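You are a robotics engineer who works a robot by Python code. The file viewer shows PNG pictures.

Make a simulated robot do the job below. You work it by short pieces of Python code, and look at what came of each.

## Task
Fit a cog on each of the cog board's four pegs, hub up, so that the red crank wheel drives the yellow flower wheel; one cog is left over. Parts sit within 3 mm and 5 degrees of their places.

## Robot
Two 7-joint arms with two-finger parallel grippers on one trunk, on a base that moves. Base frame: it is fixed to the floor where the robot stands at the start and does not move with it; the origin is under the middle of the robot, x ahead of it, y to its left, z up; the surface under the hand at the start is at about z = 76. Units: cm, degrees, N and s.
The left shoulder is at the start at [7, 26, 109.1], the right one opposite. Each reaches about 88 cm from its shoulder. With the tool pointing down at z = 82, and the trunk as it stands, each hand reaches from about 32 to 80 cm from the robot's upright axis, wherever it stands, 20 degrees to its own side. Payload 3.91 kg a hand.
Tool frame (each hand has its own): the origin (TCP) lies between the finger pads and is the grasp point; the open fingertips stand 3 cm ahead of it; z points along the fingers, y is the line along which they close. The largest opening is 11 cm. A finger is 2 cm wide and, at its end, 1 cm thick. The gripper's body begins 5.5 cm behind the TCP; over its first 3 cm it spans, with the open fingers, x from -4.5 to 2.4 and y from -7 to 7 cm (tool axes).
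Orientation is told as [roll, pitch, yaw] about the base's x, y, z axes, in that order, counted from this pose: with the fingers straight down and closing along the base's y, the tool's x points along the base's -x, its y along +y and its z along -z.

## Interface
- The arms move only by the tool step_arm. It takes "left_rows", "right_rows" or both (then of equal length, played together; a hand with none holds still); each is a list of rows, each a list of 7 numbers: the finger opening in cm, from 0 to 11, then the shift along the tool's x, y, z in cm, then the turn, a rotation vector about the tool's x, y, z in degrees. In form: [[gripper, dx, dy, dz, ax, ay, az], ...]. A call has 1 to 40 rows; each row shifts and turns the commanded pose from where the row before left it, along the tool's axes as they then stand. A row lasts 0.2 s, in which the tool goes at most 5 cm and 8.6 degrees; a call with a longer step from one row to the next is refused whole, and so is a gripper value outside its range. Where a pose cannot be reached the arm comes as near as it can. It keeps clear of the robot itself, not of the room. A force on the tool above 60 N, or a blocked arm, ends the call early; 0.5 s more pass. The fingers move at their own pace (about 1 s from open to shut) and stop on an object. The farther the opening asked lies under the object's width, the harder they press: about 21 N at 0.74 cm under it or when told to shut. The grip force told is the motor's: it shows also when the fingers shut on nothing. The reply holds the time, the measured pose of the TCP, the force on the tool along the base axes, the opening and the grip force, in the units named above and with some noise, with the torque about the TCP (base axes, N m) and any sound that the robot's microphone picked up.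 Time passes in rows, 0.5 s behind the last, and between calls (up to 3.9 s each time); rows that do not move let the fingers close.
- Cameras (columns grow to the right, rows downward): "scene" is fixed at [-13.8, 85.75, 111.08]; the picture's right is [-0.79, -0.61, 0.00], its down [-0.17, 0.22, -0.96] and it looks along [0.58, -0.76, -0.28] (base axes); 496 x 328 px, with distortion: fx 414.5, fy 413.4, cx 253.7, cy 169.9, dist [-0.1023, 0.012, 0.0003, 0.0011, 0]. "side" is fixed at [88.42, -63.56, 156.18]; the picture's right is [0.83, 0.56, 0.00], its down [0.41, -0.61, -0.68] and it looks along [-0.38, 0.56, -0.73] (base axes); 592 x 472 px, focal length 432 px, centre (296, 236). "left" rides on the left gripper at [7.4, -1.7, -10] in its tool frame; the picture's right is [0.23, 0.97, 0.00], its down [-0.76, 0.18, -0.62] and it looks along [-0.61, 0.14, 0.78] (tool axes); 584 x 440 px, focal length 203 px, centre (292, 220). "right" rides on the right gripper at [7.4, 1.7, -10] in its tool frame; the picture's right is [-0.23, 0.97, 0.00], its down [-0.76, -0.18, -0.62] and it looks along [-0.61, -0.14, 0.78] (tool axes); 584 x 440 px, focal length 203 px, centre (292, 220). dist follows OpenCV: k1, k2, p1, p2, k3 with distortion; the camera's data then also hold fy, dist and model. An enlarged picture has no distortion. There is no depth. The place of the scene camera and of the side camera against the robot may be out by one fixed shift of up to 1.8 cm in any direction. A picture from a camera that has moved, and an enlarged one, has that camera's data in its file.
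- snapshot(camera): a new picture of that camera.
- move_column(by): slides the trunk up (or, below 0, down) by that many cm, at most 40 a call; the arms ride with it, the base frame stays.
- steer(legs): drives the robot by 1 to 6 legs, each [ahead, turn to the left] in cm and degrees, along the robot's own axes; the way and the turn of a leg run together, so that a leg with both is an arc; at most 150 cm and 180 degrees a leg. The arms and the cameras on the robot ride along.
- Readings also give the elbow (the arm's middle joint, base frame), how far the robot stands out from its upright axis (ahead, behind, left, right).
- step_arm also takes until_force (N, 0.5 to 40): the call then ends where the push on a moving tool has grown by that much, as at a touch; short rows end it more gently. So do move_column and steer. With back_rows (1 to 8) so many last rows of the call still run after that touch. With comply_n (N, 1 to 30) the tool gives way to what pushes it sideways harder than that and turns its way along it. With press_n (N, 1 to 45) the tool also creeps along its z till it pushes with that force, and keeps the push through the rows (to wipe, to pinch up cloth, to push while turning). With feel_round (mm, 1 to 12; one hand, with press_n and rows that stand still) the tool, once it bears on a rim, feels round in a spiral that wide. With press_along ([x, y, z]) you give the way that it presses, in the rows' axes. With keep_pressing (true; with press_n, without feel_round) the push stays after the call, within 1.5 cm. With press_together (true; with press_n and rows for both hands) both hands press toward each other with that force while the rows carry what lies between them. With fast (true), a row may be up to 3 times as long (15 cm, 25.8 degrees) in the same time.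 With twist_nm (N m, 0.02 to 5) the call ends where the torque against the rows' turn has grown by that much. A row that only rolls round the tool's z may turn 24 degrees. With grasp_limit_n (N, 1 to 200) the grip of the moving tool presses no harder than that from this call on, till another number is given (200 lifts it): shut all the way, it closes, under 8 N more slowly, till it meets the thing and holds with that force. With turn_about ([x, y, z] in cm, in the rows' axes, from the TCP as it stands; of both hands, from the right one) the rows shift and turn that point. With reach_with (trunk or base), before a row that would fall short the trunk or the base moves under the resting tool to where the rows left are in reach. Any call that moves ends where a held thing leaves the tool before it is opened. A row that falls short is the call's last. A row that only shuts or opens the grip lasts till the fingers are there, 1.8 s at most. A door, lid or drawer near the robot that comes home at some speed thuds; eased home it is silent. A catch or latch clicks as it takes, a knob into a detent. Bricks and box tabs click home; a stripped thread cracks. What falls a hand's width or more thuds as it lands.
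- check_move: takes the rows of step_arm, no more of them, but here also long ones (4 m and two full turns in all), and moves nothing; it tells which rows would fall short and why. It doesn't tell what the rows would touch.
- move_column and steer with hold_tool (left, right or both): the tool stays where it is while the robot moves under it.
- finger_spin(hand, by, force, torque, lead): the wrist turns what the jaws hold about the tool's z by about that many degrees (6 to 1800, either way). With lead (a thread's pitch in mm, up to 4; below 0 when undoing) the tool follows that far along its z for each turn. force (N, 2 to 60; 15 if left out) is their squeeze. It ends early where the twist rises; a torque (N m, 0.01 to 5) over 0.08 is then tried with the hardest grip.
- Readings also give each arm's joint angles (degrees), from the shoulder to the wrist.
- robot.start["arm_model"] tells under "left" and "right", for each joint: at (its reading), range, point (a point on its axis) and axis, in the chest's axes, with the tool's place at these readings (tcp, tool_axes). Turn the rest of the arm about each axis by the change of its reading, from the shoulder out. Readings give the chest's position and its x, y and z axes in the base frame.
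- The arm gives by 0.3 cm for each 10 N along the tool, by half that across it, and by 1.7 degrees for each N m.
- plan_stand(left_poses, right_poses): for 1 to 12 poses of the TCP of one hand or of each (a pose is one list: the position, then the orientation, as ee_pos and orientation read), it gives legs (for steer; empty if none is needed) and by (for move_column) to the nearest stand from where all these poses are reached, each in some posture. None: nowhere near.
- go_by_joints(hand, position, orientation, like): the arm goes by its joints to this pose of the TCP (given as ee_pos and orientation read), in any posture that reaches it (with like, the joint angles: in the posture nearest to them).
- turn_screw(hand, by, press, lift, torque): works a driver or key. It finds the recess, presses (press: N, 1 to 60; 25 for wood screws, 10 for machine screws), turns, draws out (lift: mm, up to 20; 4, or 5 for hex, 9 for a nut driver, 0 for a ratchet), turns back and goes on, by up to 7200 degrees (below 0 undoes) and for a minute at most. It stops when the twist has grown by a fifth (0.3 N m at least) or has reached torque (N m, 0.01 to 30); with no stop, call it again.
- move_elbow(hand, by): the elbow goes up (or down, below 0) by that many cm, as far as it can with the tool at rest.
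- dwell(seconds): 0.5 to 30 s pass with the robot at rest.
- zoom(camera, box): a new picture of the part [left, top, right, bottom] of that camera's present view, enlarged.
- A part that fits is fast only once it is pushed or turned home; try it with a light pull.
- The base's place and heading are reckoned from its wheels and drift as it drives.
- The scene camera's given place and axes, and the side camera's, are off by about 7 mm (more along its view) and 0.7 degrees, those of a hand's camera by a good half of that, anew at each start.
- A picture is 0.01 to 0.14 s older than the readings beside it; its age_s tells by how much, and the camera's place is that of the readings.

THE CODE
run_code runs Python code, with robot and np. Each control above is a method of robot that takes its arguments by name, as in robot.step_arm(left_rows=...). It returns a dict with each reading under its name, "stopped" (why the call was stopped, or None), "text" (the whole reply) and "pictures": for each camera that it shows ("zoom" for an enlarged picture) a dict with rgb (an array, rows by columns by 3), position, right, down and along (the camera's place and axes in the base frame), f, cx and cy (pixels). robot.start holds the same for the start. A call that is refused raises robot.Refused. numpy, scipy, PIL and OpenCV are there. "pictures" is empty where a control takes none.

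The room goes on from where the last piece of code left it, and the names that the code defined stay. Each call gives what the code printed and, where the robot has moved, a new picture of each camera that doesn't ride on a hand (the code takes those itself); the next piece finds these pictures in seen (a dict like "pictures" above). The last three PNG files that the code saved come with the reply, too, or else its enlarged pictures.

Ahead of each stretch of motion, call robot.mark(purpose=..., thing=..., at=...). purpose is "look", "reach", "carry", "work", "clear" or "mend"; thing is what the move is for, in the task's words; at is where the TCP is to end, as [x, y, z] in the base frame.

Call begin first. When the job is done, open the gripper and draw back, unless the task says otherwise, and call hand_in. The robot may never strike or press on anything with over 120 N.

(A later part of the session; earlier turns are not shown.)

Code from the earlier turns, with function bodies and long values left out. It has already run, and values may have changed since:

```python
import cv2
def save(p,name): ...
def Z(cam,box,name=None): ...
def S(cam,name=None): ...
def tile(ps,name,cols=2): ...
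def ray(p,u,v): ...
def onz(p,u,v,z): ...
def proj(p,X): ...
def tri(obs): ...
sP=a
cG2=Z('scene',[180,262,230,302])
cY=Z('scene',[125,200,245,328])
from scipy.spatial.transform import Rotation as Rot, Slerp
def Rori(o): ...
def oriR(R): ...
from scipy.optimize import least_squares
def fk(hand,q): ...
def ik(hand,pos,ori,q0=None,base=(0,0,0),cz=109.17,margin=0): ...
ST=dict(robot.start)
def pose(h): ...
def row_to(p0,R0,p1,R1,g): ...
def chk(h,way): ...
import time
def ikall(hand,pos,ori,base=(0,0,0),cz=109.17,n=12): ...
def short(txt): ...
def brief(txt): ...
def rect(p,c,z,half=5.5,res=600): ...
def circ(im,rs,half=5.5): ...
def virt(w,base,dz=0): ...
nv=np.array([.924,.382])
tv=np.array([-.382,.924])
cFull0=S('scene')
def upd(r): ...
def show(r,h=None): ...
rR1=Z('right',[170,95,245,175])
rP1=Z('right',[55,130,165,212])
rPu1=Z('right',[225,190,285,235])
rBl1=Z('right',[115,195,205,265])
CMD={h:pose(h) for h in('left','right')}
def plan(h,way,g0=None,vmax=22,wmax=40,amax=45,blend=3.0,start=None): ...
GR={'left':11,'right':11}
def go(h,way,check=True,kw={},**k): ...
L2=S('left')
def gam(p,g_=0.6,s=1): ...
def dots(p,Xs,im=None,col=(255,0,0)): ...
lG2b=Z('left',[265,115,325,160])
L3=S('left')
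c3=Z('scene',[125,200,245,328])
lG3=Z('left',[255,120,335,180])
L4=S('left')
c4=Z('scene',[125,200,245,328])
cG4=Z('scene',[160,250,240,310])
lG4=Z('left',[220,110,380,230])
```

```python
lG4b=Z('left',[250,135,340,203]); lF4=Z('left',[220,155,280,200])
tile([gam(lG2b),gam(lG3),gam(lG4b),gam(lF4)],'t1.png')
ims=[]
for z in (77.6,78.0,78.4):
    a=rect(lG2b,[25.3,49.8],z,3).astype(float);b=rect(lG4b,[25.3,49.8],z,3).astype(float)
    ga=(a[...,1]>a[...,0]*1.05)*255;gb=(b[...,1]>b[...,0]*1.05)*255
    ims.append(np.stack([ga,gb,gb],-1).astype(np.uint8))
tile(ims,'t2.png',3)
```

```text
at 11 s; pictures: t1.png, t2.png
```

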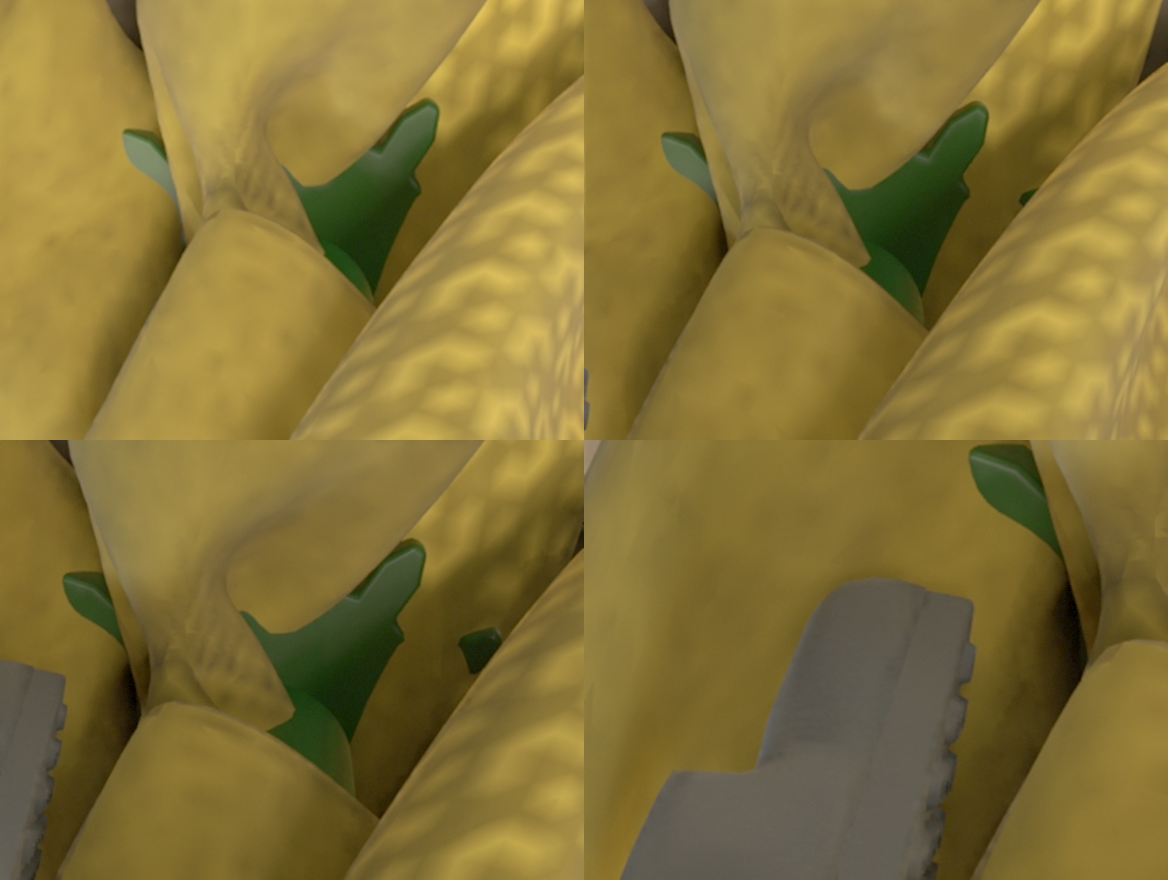

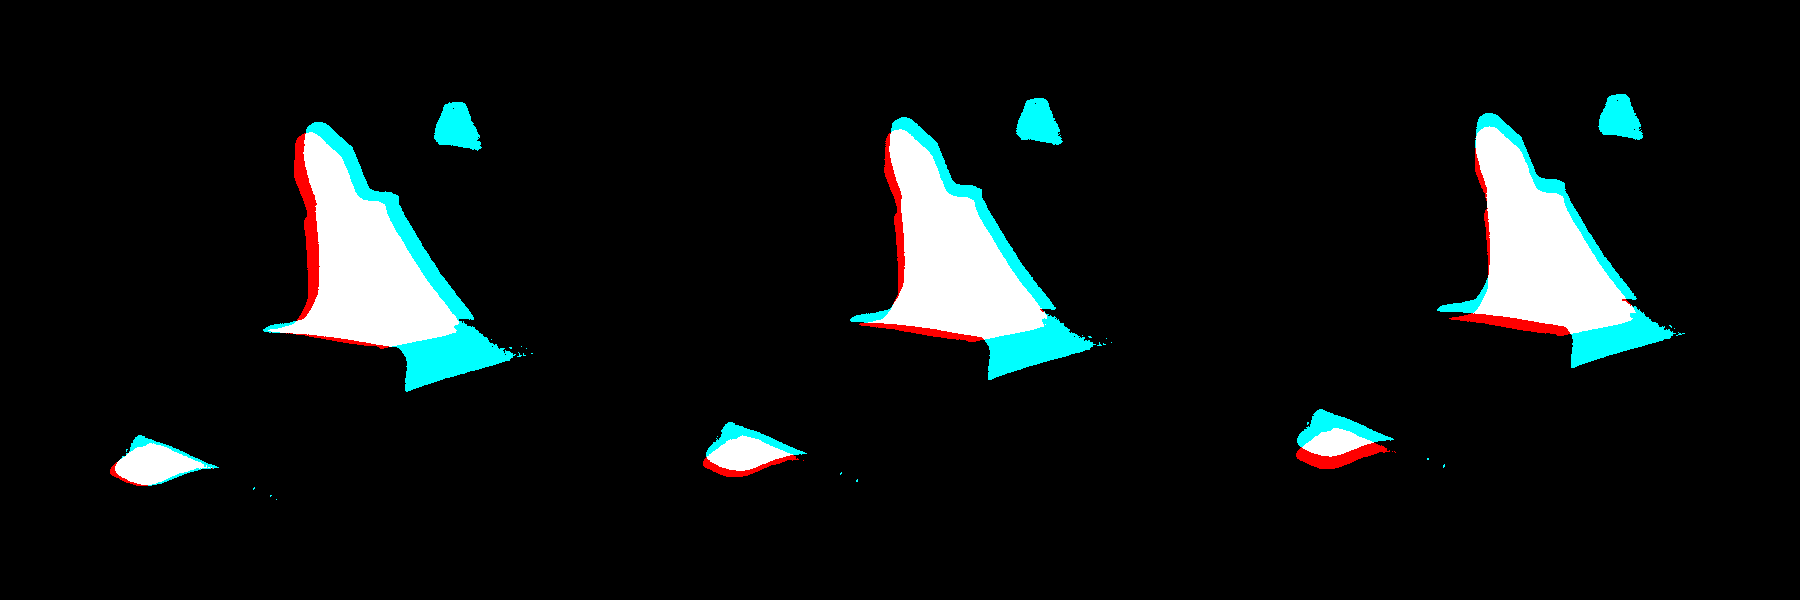

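```python
def raw(h,rows,**kw):
    r=upd(robot.step_arm(**{h+'_rows':[list(map(float,x)) for x in rows]},**kw))
    p,R=CMD[h]
    for x in rows:
        p=p+R@np.array(x[1:4]); R=R@Rot.from_rotvec(x[4:7],degrees=True).as_matrix()
    CMD[h]=(p,R) if not r['stopped'] and 'press_n' not in kw else pose(h); GR[h]=rows[-1][0]
    show(r,h); return r
r=raw('left',[[3.6,0,0,.22,0,0,0],[2.9,0,0,.22,0,0,0],[2.3,0,0,0,0,0,0],[1.2,0,0,0,0,0,0],[1.2,0,0,0,0,0,0]])
L5=S('left'); cG5=Z('scene',[160,250,240,310]); lG5=Z('left',[220,110,380,230]); ST5=dict(ST)
tile([gam(lG5),gam(cG5)],'t1.png')
```

```text
stopped: None t 13.1
left [26.55, 48.73, 81.72] [0.2, -0.1, -47.8] F [0.7, 0.2, -0.9] T [0.01, 0.0, 0.02] open 2.12 18.0 q [113.1, 51.9, -126.8, 124.1, -67.1, 1.6, 88.8]
base [0.12, -0.18, 21.7] chest [-0.07, 0.04, 109.22] {'left_mean force': [-0.26, 0.02, -0.02], 'right_mean force': [-0.02, 0.28, 0.24], "left joints allow a turn about the tool's z of": [260.0, -80.0]}
at 13 s; pictures: scene, side, t1.png
```

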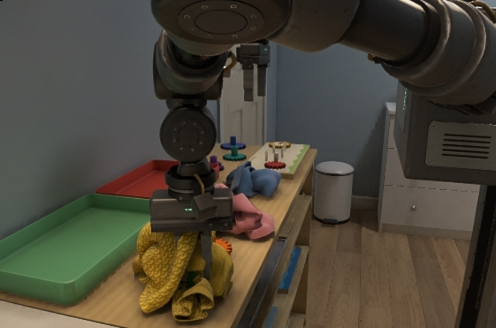

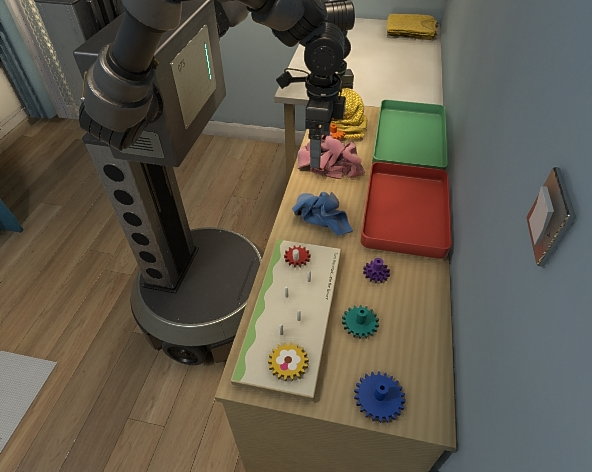

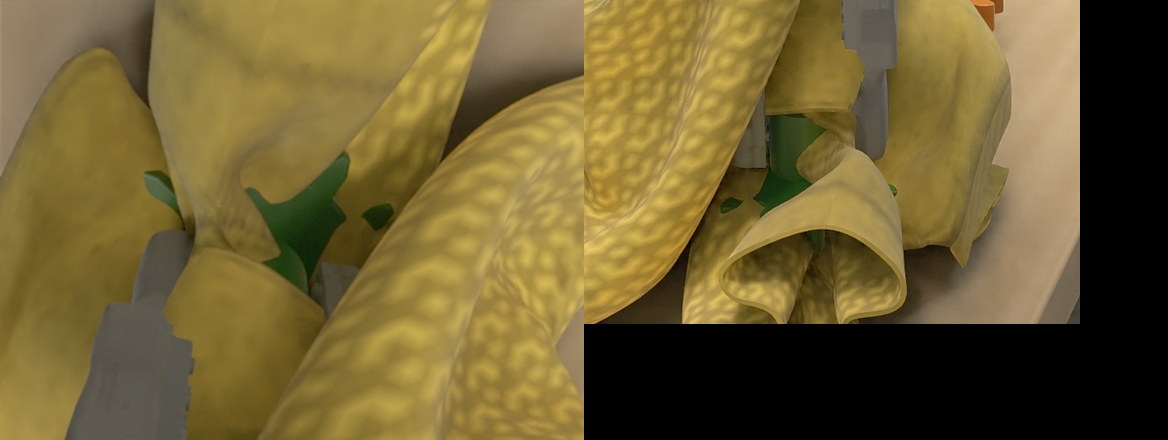

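```python
robot.mark(purpose='carry',thing='green cog',at=[31,44,96])
r=go('left',[[26.5,48.82,93,0,0,-48,1.2],[31,44,96,0,0,-56,1.2]],vmax=14,amax=25,blend=2.5)
L6=S('left'); lG6=Z('left',[225,125,365,240]); ST6=dict(ST)
u,v=proj(cFull0,pose('left')[0]-[0,0,4]); cG6=Z('scene',[int(u-40),int(v-35),int(u+50),int(v+30)]); c6=Z('scene',[125,200,245,328])
tile([gam(lG6),gam(cG6),gam(L6),gam(c6)],'t1.png')
```

```text
stopped: None t 15.6
left [30.92, 44.01, 96.23] [0.0, 0.0, -55.8] F [-0.3, -0.1, -0.6] T [0.01, 0.01, -0.01] open 2.01 21.1 q [131.2, 41.0, -122.3, 121.8, -71.3, 23.9, 88.8]
base [0.12, -0.18, 21.7] chest [-0.06, -0.07, 109.19] {"left joints allow a turn about the tool's z of": [260.0, -80.0]}
at 16 s; pictures: scene, side, t1.png
```

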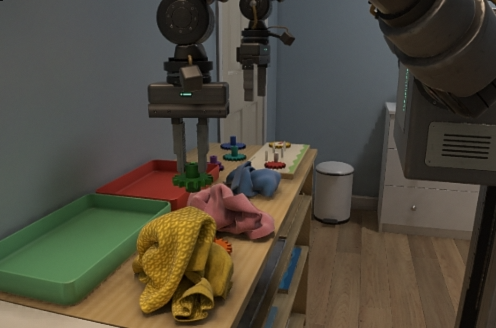

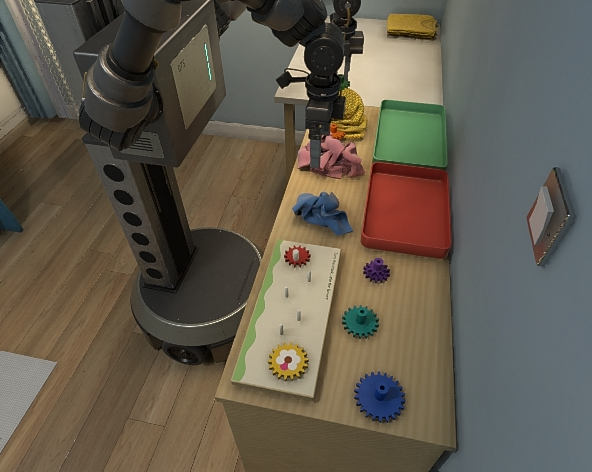

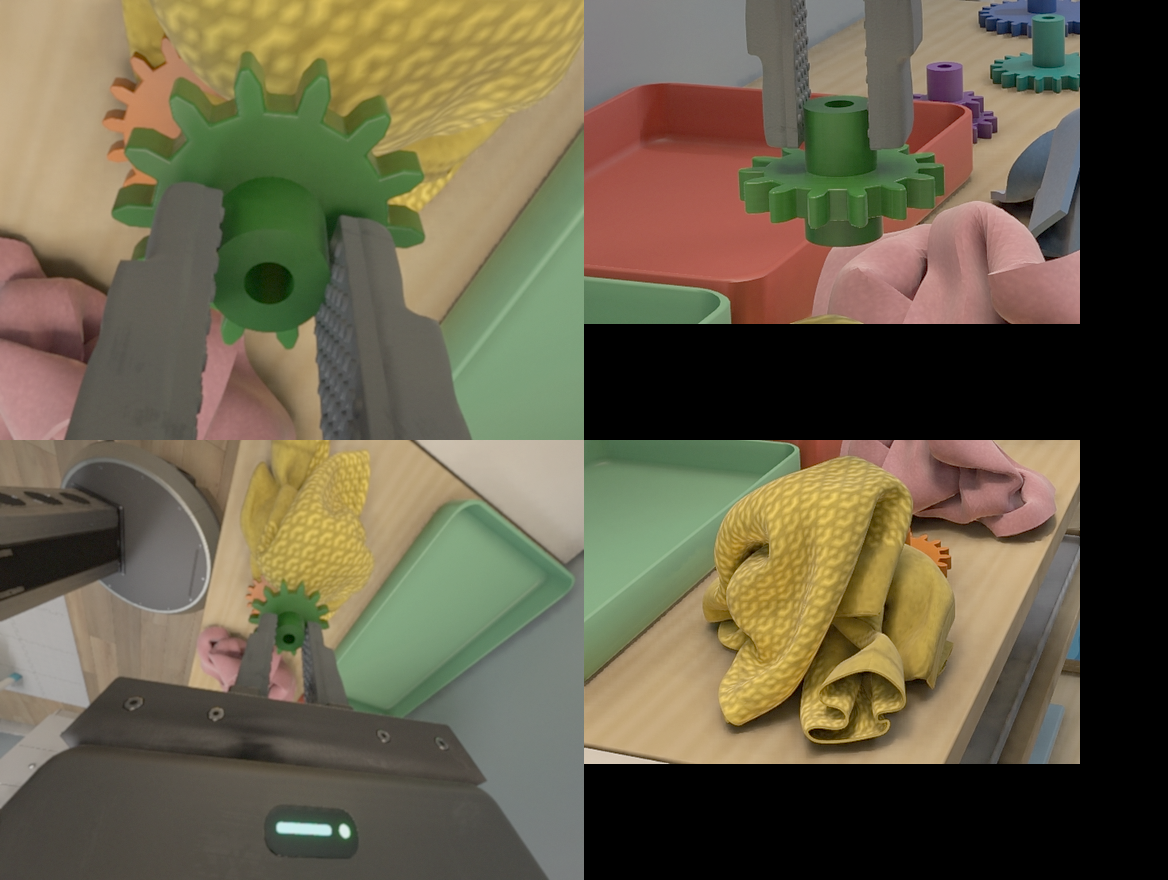

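```python
def rows_for(h,way):
    p,R=pose(h); rows=[]
    for w in way:
        p1=np.array(w[:3],float);R1=Rori(w[3:6]); rows.append(row_to(p,R,p1,R1,GR[h])); p,R=p1,R1
    return rows
for dz in (0,):
  for n0,t0,h in ((2.5,-30,17),(2.5,-32,19),(2.5,-35,22),(2.5,-38,25)):
    b=list(n0*nv+t0*tv)+[h]; print('dz',dz,np.round(b,1))
    cur=[0,0,21.38]
    def V(w):
        v=virt(w,b,dz); c,s=np.cos(np.radians(cur[2])),np.sin(np.radians(cur[2]))
        return [c*v[0]-s*v[1],s*v[0]+c*v[1],v[2],v[3],v[4],v[5]+cur[2]]
    W=[[68.8,-1.7,90,0,0,-40],[68.8,-1.7,81.6,0,0,-40],[68,-4,90,0,0,-50],[60.6,-27.7,90,0,0,-90],[60.6,-27.7,83,0,0,-90],[70,-27.8,92,0,0,-70],[82.7,-27.8,88,0,0,-70],[82.7,-27.8,81,0,0,-70],[75,-24,91,0,0,-70],[57.9,-13.5,90,0,0,-70],[57.9,-13.5,83,0,0,-70]]
    print('  R',brief(chk('right',[V(w) for w in W])))
    W=[[48,5,95,0,0,-70],[61.6,-22.9,90,0,0,-100],[61.6,-22.9,83.3,0,0,-100]]
    RW=[[68,-55,96,0,0,-70]]*3
    print('  L p3',brief(robot.check_move(left_rows=rows_for('left',[V(w) for w in W]),right_rows=rows_for('right',[V(w) for w in RW]))['text']))
    W=[[38,28,92,0,0,-60],[32.3,39.4,90,0,0,-60],[32.3,39.4,81.6,0,0,-60]]
    print('  L orange',chk('left',[V(w) for w in W])[:200])
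```

```text
dz 0 [ 13.8 -26.8  17. ]
  R row 1: joint 2 at its end 0.9/2.0
  L p3 every row is in reach
  L orange left hand would fall short: row 2 (row 2: joint 3, 5 at its end (1 is at the shoulder); short by 5.0 cm and 0.0 degrees; another posture of the arm reaches the last pose; with reach_with the robot loo
dz 0 [ 14.5 -28.6  19. ]
  R row 1: joint 2 at its end 0.9/2.0
  L p3 every row is in reach
  L orange left hand would fall short: row 2 (row 2: joint 3, 5 at its end (1 is at the shoulder); short by 2.7 cm and 0.0 degrees; another posture of the arm reaches the last pose; with reach_with the robot loo
dz 0 [ 15.7 -31.4  22. ]
  R row 1: joint 2 at its end 1.1/2.0
  L p3 every row is in reach
  L orange every row is in reach
dz 0 [ 16.8 -34.2  25. ]
  R row 1: the arm would meet the robot's body 1.4/3.0
  L p3 every row is in reach
  L orange every row is in reach
at 16 s; pictures: scene, side
```

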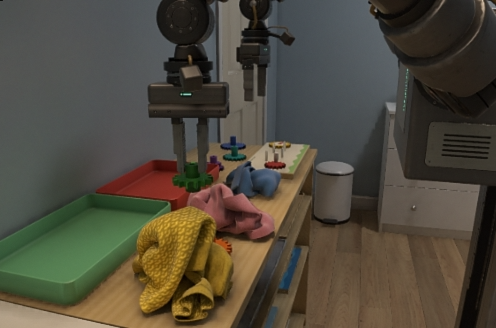

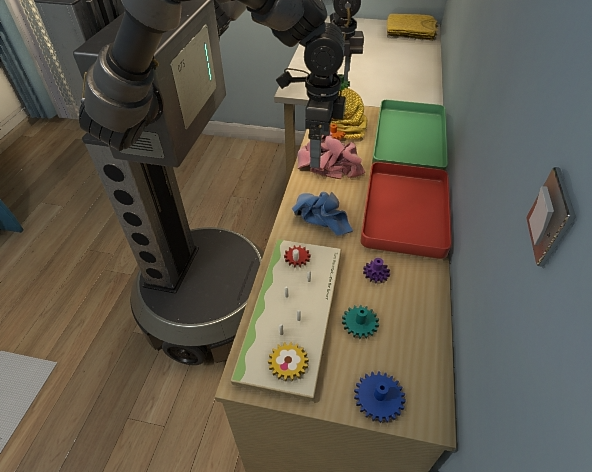

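```python
for dz,n0,t0,h in ((0,3,-30,22),(0,3,-32,23),(0,3,-33,25),(0,3,-30,24),(5,3,-30,22),(5,3,-32,24)):
    b=list(n0*nv+t0*tv)+[h]; print('dz',dz,np.round(b,1))
    W=[[68.8,-1.7,88,0,0,-40],[68.8,-1.7,81.6,0,0,-40],[68,-4,90,0,0,-50],[60.6,-27.7,90,0,0,-90],[60.6,-27.7,83,0,0,-90],[70,-27.8,92,0,0,-70],[82.7,-27.8,88,0,0,-70],[82.7,-27.8,81,0,0,-70],[75,-24,91,0,0,-70],[57.9,-13.5,90,0,0,-70],[57.9,-13.5,83,0,0,-70]]
    print('  R',brief(chk('right',[V(w) for w in W])))
    W=[[48,5,95,0,0,-70],[61.6,-22.9,89,0,0,-100],[61.6,-22.9,83.3,0,0,-100]]
    RW=[[68,-55,96,0,0,-70]]*3
    print('  L p3',brief(robot.check_move(left_rows=rows_for('left',[V(w) for w in W]),right_rows=rows_for('right',[V(w) for w in RW]))['text']))
    W=[[38,28,92,0,0,-60],[32.3,39.4,88,0,0,-60],[32.3,39.4,81.6,0,0,-60]]
    print('  L orange',brief(chk('left',[V(w) for w in W])))
```

```text
dz 0 [ 14.2 -26.6  22. ]
  R every row is in reach
  L p3 every row is in reach
  L orange every row is in reach
dz 0 [ 15.  -28.4  23. ]
  R every row is in reach
  L p3 every row is in reach
  L orange every row is in reach
dz 0 [ 15.4 -29.3  25. ]
  R every row is in reach
  L p3 every row is in reach
  L orange every row is in reach
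dz 0 [ 14.2 -26.6  24. ]
  R every row is in reach
  L p3 row 2: the arm would meet the robot's body 2.3/2.0
  L orange every row is in reach
dz 5 [ 14.2 -26.6  22. ]
  R every row is in reach
  L p3 every row is in reach
  L orange every row is in reach
dz 5 [ 15.  -28.4  24. ]
  R every row is in reach
  L p3 every row is in reach
  L orange every row is in reach
at 16 s; pictures: scene, side
```

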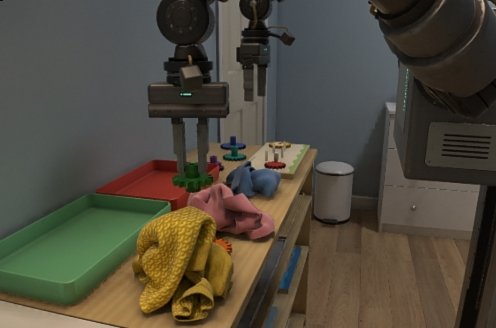

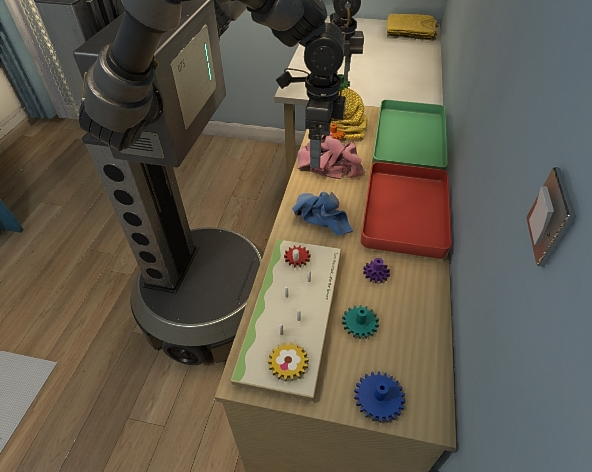

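```python
robot.mark(purpose='carry',thing='green cog',at=[44.5,16.4,96])
r=upd(robot.steer(legs=[[0,-85],[32,0],[0,86.6]])); show(r)
CMD={h:pose(h) for h in('left','right')}
L7=S('left');R7=S('right'); ST7=dict(ST); tile([L7,R7],'t1.png'); print(r['chest axes'])
```

```text
stopped: None t 25.1
left [44.83, 16.77, 96.06] [-0.2, 0.2, -54.5] F [0.1, -0.8, 0.1] T [0.0, 0.02, -0.01] open 2.01 21.5 q [131.1, 41.1, -122.1, 121.8, -71.5, 24.0, 88.8]
right [63.78, -23.17, 102.2] [0.0, 0.0, 22.7] F [0.4, -0.7, 0.3] T [0.02, 0.0, 0.04] open 10.99 0.1 q [148.5, 8.5, -142.3, 112.9, -33.4, 40.2, -172.6]
base [15.09, -27.61, 22.6] chest [15.09, -28.01, 109.08] {}
[[0.9225, 0.386, -0.0003], [-0.386, 0.9225, 0.0003], [0.0004, -0.0002, 1.0]]
at 25 s; pictures: scene, side, t1.png
```

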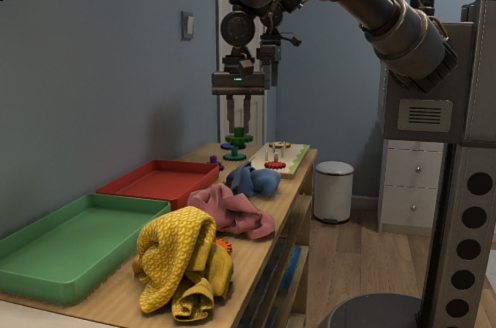

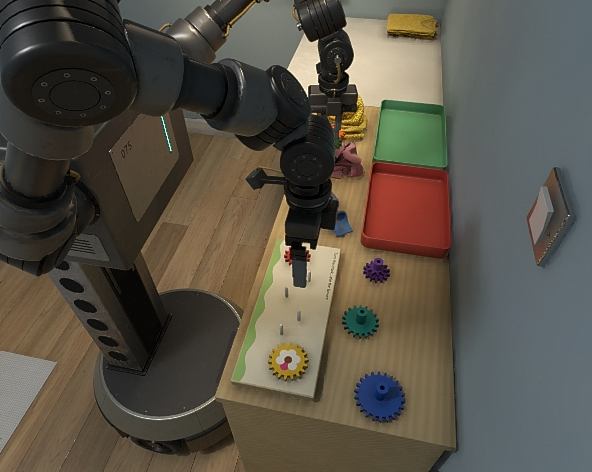

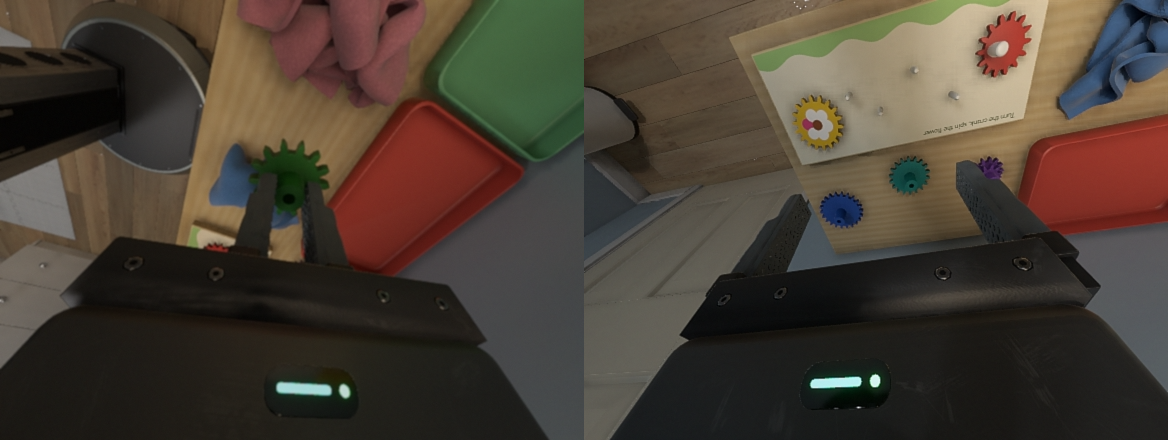

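```python
for i in range(3):
    p=S('right'); print(p['position'],p['along'],p['age_s'])
def ZA(cam,full,X,rad,minw=0):
    X=np.array(X,float); pts=np.array([X+[rad*np.cos(a),rad*np.sin(a),dz] for a in np.linspace(0,6.28,12) for dz in(-1.8,1.8)])
    uv=proj(full,pts); H,W=full['rgb'].shape[:2]
    l,t=uv.min(0);r_,b=uv.max(0); c=np.array([l+r_,t+b])/2; w=max(r_-l,(b-t)*W/H,minw); w=min(w,W); h=w*H/W
    l=np.clip(c[0]-w/2,0,W-w);t=np.clip(c[1]-h/2,0,H-h)
    return Z(cam,[int(l),int(t),int(min(W,l+w+1)),int(min(H,t+h+1))])
OB=dict(red=[52,-9.4,79],yel=[65.3,-32.1,79],teal=[72.1,-15.4,78.5],purple=[68.8,-1.7,78.5],blue=[82.7,-27.8,78.5],p1=[57.9,-13.5,80],p2=[56.2,-19.6,80],p3=[61.6,-22.9,80],p4=[60.6,-27.7,80])
RAD=dict(red=3.8,yel=4.6,teal=4.6,purple=3.8,blue=5.4,p1=1.8,p2=1.8,p3=1.8,p4=1.8,orange=4.6,green=3.8)
V7={k:ZA('right',R7,OB[k],RAD[k]) for k in OB}
tile([V7[k] for k in('p1','p2','p3','p4')],'t1.png')
tile([V7[k] for k in('red','yel','teal','purple','blue')]+[rP1],'t2.png',3)
tile([rR1,rP1,rPu1,rBl1],'t3.png')
```

```text
[ 56.58 -24.37 112.15] [ 0.615  0.102 -0.782] 0.03
[ 56.58 -24.37 112.15] [ 0.615  0.102 -0.782] 0.03
[ 56.58 -24.37 112.15] [ 0.615  0.102 -0.782] 0.03
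at 25 s; pictures: t1.png, t2.png, t3.png
```

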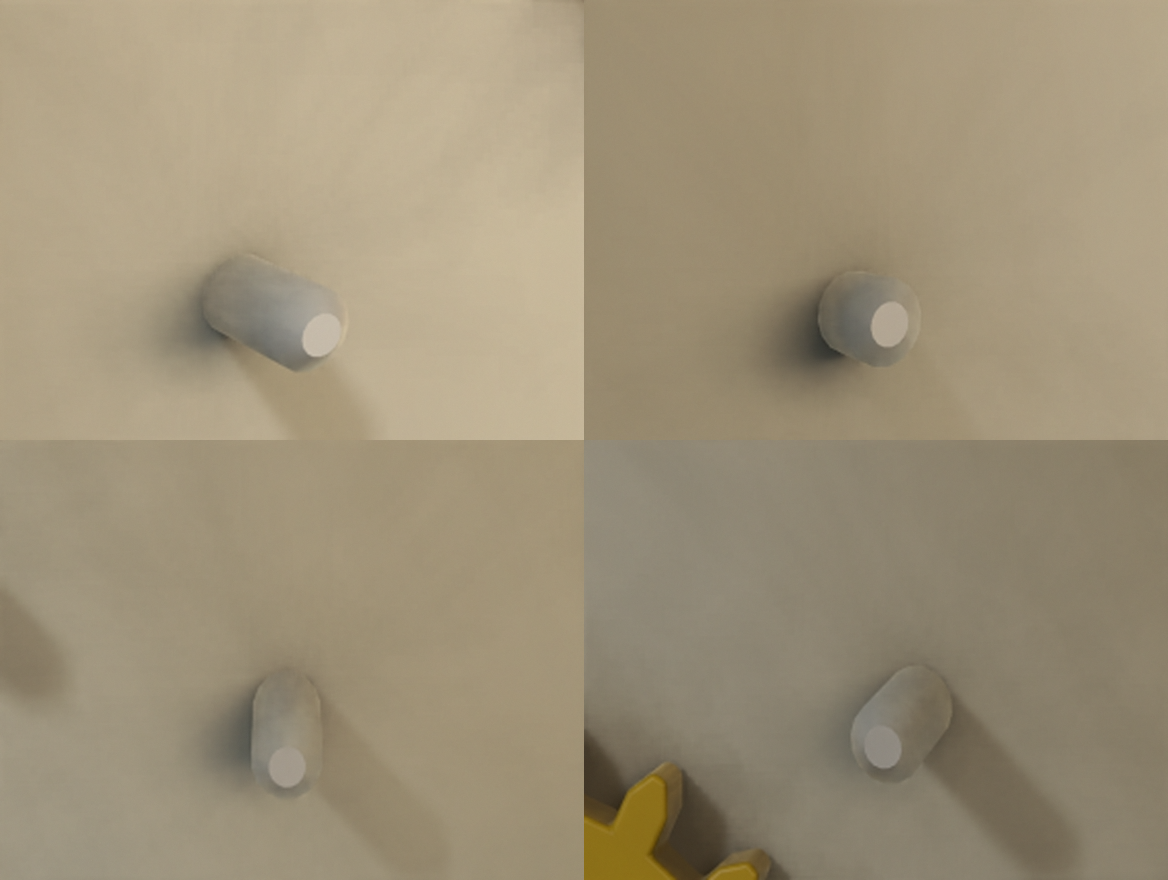

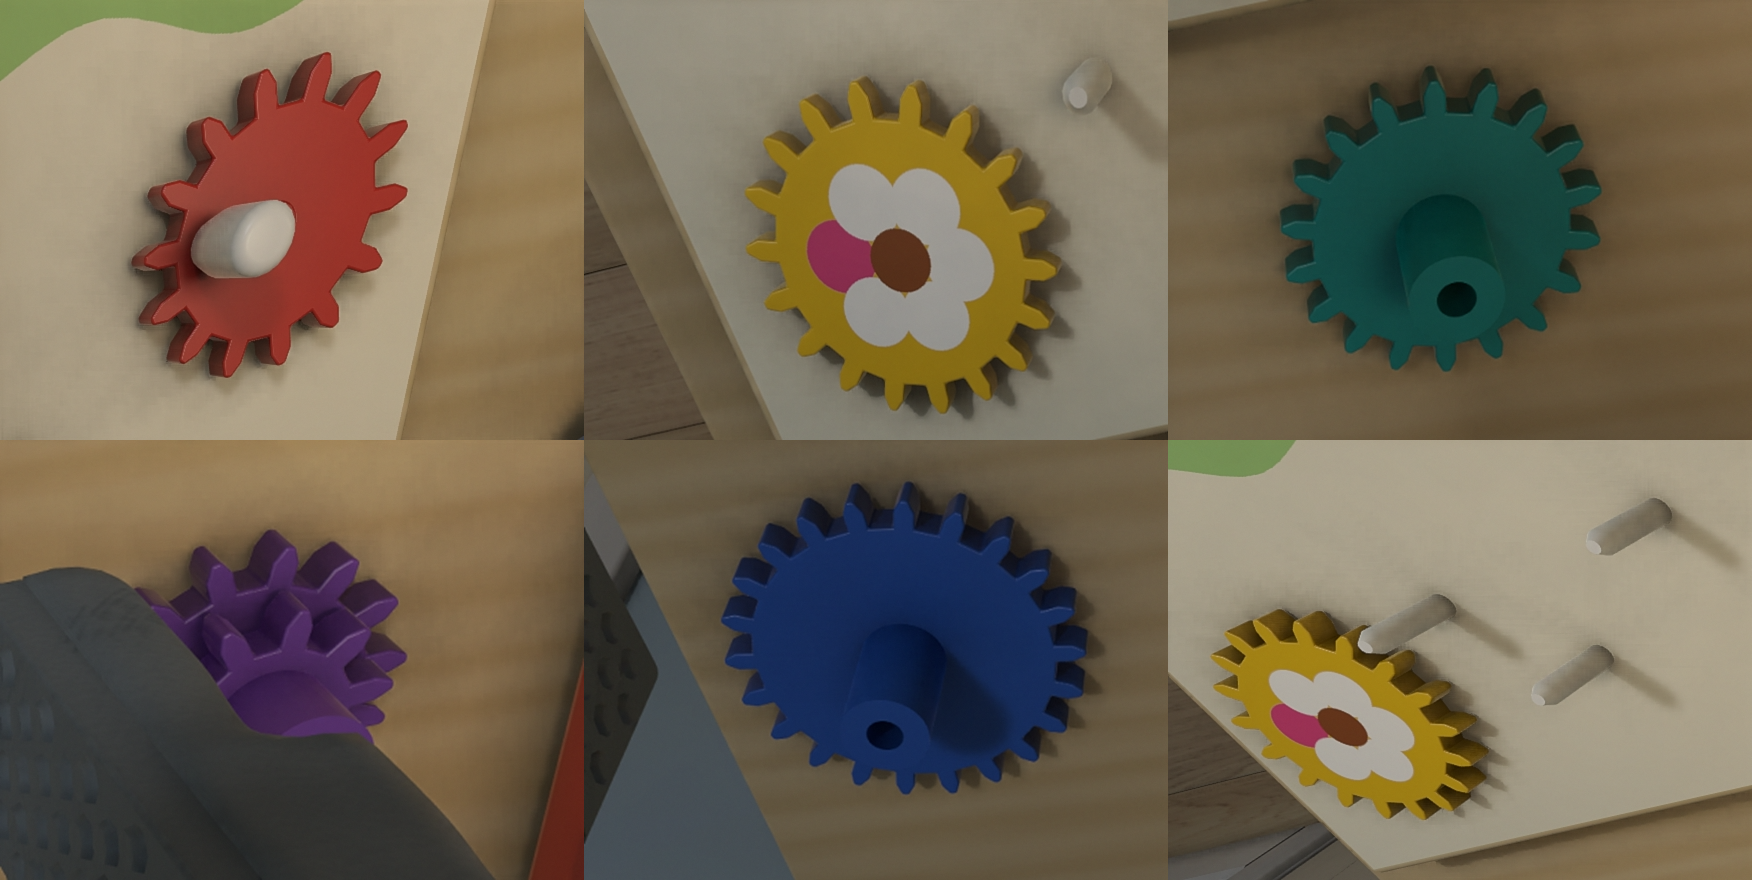

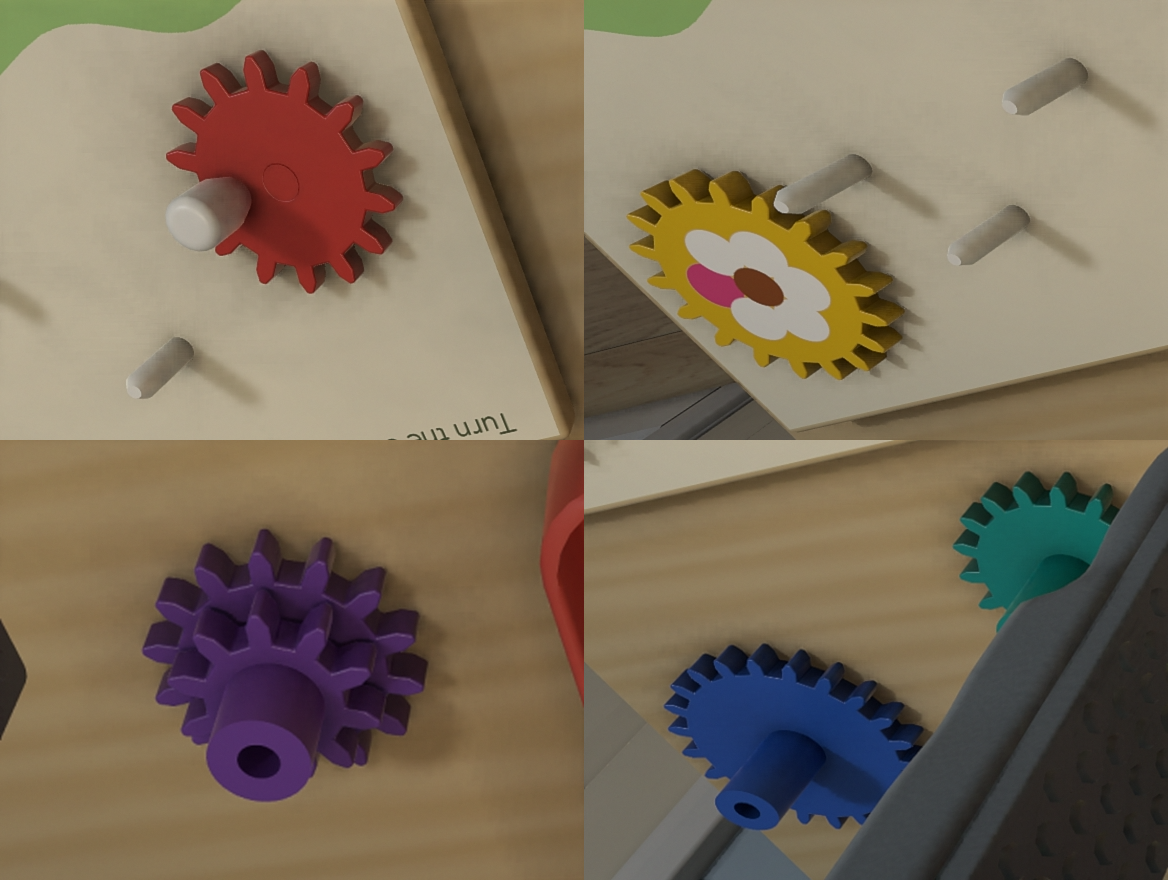

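```python
from scipy.ndimage import map_coordinates, gaussian_filter1d
SH=dict(t=1.0,u=1.2,H=4.2,rh=1.0,rb=0.43,tip=0.30,w=0.25)
LEV=dict(red=(14,0),yel=(18,0),teal=(18,0),blue=(22,0),purple=(14,10),orange=(10,18),green=(0,14))
HUE=dict(red=(2,14),yel=(45,10),teal=(170,28),blue=(222,22),purple=(283,32),orange=(20,10),green=(112,38))
SAT=dict(red=.5,yel=.66,teal=.4,blue=.4,purple=.35,orange=.6,green=.25)
def outline(N,sh=SH):
    rp=.2*N; r0=rp-.5; w=sh['w']; rt=rp+sh['tip']
    t=np.array([[np.sqrt(r0**2-w*w),-w],[rp-.06,-w],[rt,-.075],[rt,.075],[rp-.06,w],[np.sqrt(r0**2-w*w),w],[r0*np.cos(np.pi/N),r0*np.sin(np.pi/N)]])
    z=(t[:,0]+1j*t[:,1])[None,:]*np.exp(2j*np.pi*np.arange(N)/N)[:,None]
    return z.ravel()
def circle(r,n=36): return r*np.exp(2j*np.pi*np.arange(n)/n)
def prisms(k,ph,sh=SH):
    n1,n2=LEV[k]; o=[]
    if n1: o.append((outline(n1,sh)*np.exp(1j*np.radians(ph[0])),0,sh['t']))
    else: o.append((circle(1.2),0,sh['u']))
    if n2: o.append((outline(n2,sh)*np.exp(1j*np.radians(ph[1])),sh['u'],sh['u']+sh['t']))
    if k not in('red','yel'): o.append((circle(sh['rh']),sh['t'],sh['H']))
    return o
def c3(z,h): return np.stack([z.real,z.imag,np.full(len(z),h)],-1)
def samples(k,ph,sh=SH):
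    Pn=[];Tn=[];kind=[]
    pr=prisms(k,ph,sh)
    for i,(z,a,b) in enumerate(pr):
        z2=np.roll(z,-1)
        for h in(a,b):
            Pn.append(c3((z+z2)/2,h));Tn.append(c3((z2-z)/abs(z2-z),0));kind+=[0]*len(z)
    if k not in('red','yel'):
        z=circle(sh['rb']);Pn.append(c3(z,sh['H']));Tn.append(c3(1j*z/abs(z),0));kind+=[1]*len(z)
    return np.concatenate(Pn),np.concatenate(Tn),np.array(kind)
def place(Pn,s):  # s=[x,y,z,ph1,ph2,(rx,ry)]
    if len(s)>5: Pn=Pn@Rot.from_rotvec([s[5],s[6],0],degrees=True).as_matrix().T
    return Pn+np.array(s[:3])
def silh(p,k,s,sc=2):
    H,W=p['rgb'].shape[:2]; m=np.zeros((H*sc,W*sc),np.uint8)
    for z,a,b in prisms(k,s[3:5]):
        A=((proj(p,place(c3(z,a),s))*sc-.5)*16).astype(np.int32);B=((proj(p,place(c3(z,b),s))*sc-.5)*16).astype(np.int32)
        cv2.fillPoly(m,[A],1,shift=4);cv2.fillPoly(m,[B],1,shift=4)
        for i in range(len(z)): cv2.fillPoly(m,[np.array([A[i-1],A[i],B[i],B[i-1]])],1,shift=4)
    return m
def member(p,k):
    hsv=cv2.cvtColor(cv2.GaussianBlur(p['rgb'],(0,0),.7).astype(np.float32)/255,cv2.COLOR_RGB2HSV)
    dh=np.abs((hsv[...,0]-HUE[k][0]+180)%360-180)
    return ((dh<HUE[k][1])&(hsv[...,1]>p.get('sat',SAT[k]))).astype(np.float32)
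def edges(p,k,s,W=10):
    Pn,Tn,kind=samples(k,s[3:5]); uv=proj(p,place(Pn,s)); t=proj(p,place(Pn+.01*Tn,s))-uv; t/=np.linalg.norm(t,axis=1)[:,None]
    n=np.stack([-t[:,1],t[:,0]],-1)
    out=proj(p,place(Pn+.01*np.stack([Tn[:,1],-Tn[:,0],0*Tn[:,0]],-1),s))-uv; n*=np.sign((n*out).sum(1))[:,None]
    m=silh(p,k,s); H,Wd=p['rgb'].shape[:2]
    def at(im,q,sc=1): return map_coordinates(im,[q[...,1]*sc-.5,q[...,0]*sc-.5],order=1,mode='nearest')
    ok=((kind==1)|((at(m,uv+1.3*n,2)==0)&(at(m,uv+4*n,2)==0)))&(uv[:,0]>4)&(uv[:,0]<Wd-4)&(uv[:,1]>4)&(uv[:,1]<H-4)
    idx=np.where(ok)[0]; d=np.arange(-W-4,W+4.01,.5); q=uv[idx,None,:]+d[None,:,None]*n[idx,None,:]
    mem=at(member(p,k),q); rgb=np.stack([at(p['rgb'][...,c].astype(float),q) for c in range(3)],-1)
    gr=gaussian_filter1d(rgb,2,axis=1,order=1); gm=np.linalg.norm(gr,axis=2); res=[]
    for j,i in enumerate(idx):
        if kind[i]==1:
            sc=gr[j].sum(1)*(np.abs(d)<=W); b=int(np.argmax(sc))
            if sc[b]<2.5 or mem[j,min(b+7,len(d)-1)]<.5: continue
            y=gr[j].sum(1)
        else:
            cand=[b for b in range(8,len(d)-8) if mem[j,b]>=.5>mem[j,b+1] and mem[j,b-6:b].mean()>.6 and mem[j,b+1:b+7].mean()<.4]
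            if not cand: continue
            b=min(cand,key=lambda b:abs(d[b])); b=b-5+int(np.argmax(gm[j,b-5:b+6])); y=gm[j]
        den=y[b-1]-2*y[b]+y[b+1]; off=np.clip(.5*(y[b-1]-y[b+1])/den,-1,1) if den<0 else 0
        res.append((i,*(uv[i]+(d[b]+.5*off)*n[i]),*n[i]))
    res=np.array(res); return res[:,0].astype(int),res[:,1:3],res[:,3:5]
def coarse(p,k,s,rng_=1.5):
    s=np.array(s,float); mem=member(p,k); best=None; n1,n2=LEV[k]
    j=4 if n2>n1 else 3; N=max(n1,n2)
    pxcm=np.linalg.norm(proj(p,s[:3]+[1,0,0])-proj(p,s[:3])); pad=int(rng_*pxcm)+2
    M=cv2.copyMakeBorder(mem-.35,pad,pad,pad,pad,cv2.BORDER_CONSTANT,value=0)
    for ph in np.arange(8)/8*360/N:
        s[j]=ph; m=silh(p,k,s,1).astype(np.float32); c=cv2.matchTemplate(M,m,cv2.TM_CCORR); _,v,_,loc=cv2.minMaxLoc(c)
        if best is None or v>best[0]: best=(v,ph,np.array(loc)-pad)
    s[j]=best[1]; uv=proj(p,s[:3]+[0,0,1])+best[2]; s[:2]=onz(p,*uv,s[2]+1)[:2]; return s
def fit1(p,k,s,free=(0,1,2,3,4),Ws=(12,7,4,3)):
    s=np.array(s,float); free=list(free); s0=s.copy()
    for W in Ws:
        i,q,n=edges(p,k,s,W)
        def f(x):
            t=s.copy();t[free]=x
            return np.r_[((proj(p,place(samples(k,t[3:5])[0][i],t))-q)*n).sum(1),.02*(x-s0[free])]
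        o=least_squares(f,s[free],loss='soft_l1',f_scale=.8); s[free]=o.x
    return s,(i,q,n),float(np.median(np.abs(o.fun)))
def over(p,k,s,im=None,col=(255,255,255)):
    im=gam(p,.7) if im is None else im
    for z,a,b in prisms(k,s[3:5])+([(circle(SH['rb']),0,SH['H'])] if k not in('red','yel') else []):
        cv2.polylines(im,[((proj(p,place(c3(z,b),s))-.5)*16).astype(np.int32)],True,col,1,cv2.LINE_AA,4)
    return im
GV=[('r7',V7['red'],'red'),('r7',V7['yel'],'yel'),('r7',V7['teal'],'teal'),('r7',V7['blue'],'blue'),('r1',rPu1,'purple'),('r1',rR1,'red'),('r1',rP1,'yel'),('r1',rBl1,'blue'),('side',sP,'purple')]
ims=[];t=time.time()
for vw,p,k in GV:
    s=coarse(p,k,[*OB[k][:2],78 if k in('red','yel') else 76.1,0,0]); s,e,m=fit1(p,k,s); print(vw,k,s,len(e[0]),round(m,2)); ims.append(over(p,k,s))
tile(ims,'t1.png',3);print(time.time()-t)
```

```text
r7 red [52.909 -9.046 78.443  8.956  0.   ] 70 0.36
r7 yel [ 66.401 -32.197  76.702  16.176   0.   ] 82 1.23
r7 teal [ 72.812 -15.311  76.4    17.455   0.   ] 94 0.61
r7 blue [ 83.424 -27.454  75.934   3.441   0.   ] 131 0.65
r1 purple [68.696 -1.883 76.099 11.509 -2.37 ] 79 1.02
r1 red [51.903 -9.487 77.838  8.925  0.   ] 63 0.32
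r1 yel [ 65.342 -32.738  76.977  15.955   0.   ] 72 0.68
r1 blue [ 82.558 -27.962  75.402   3.151   0.   ] 109 0.47
side purple [68.975 -2.266 77.205 13.103 11.611] 105 0.59
1.718916416168213
at 25 s; pictures: t1.png
```

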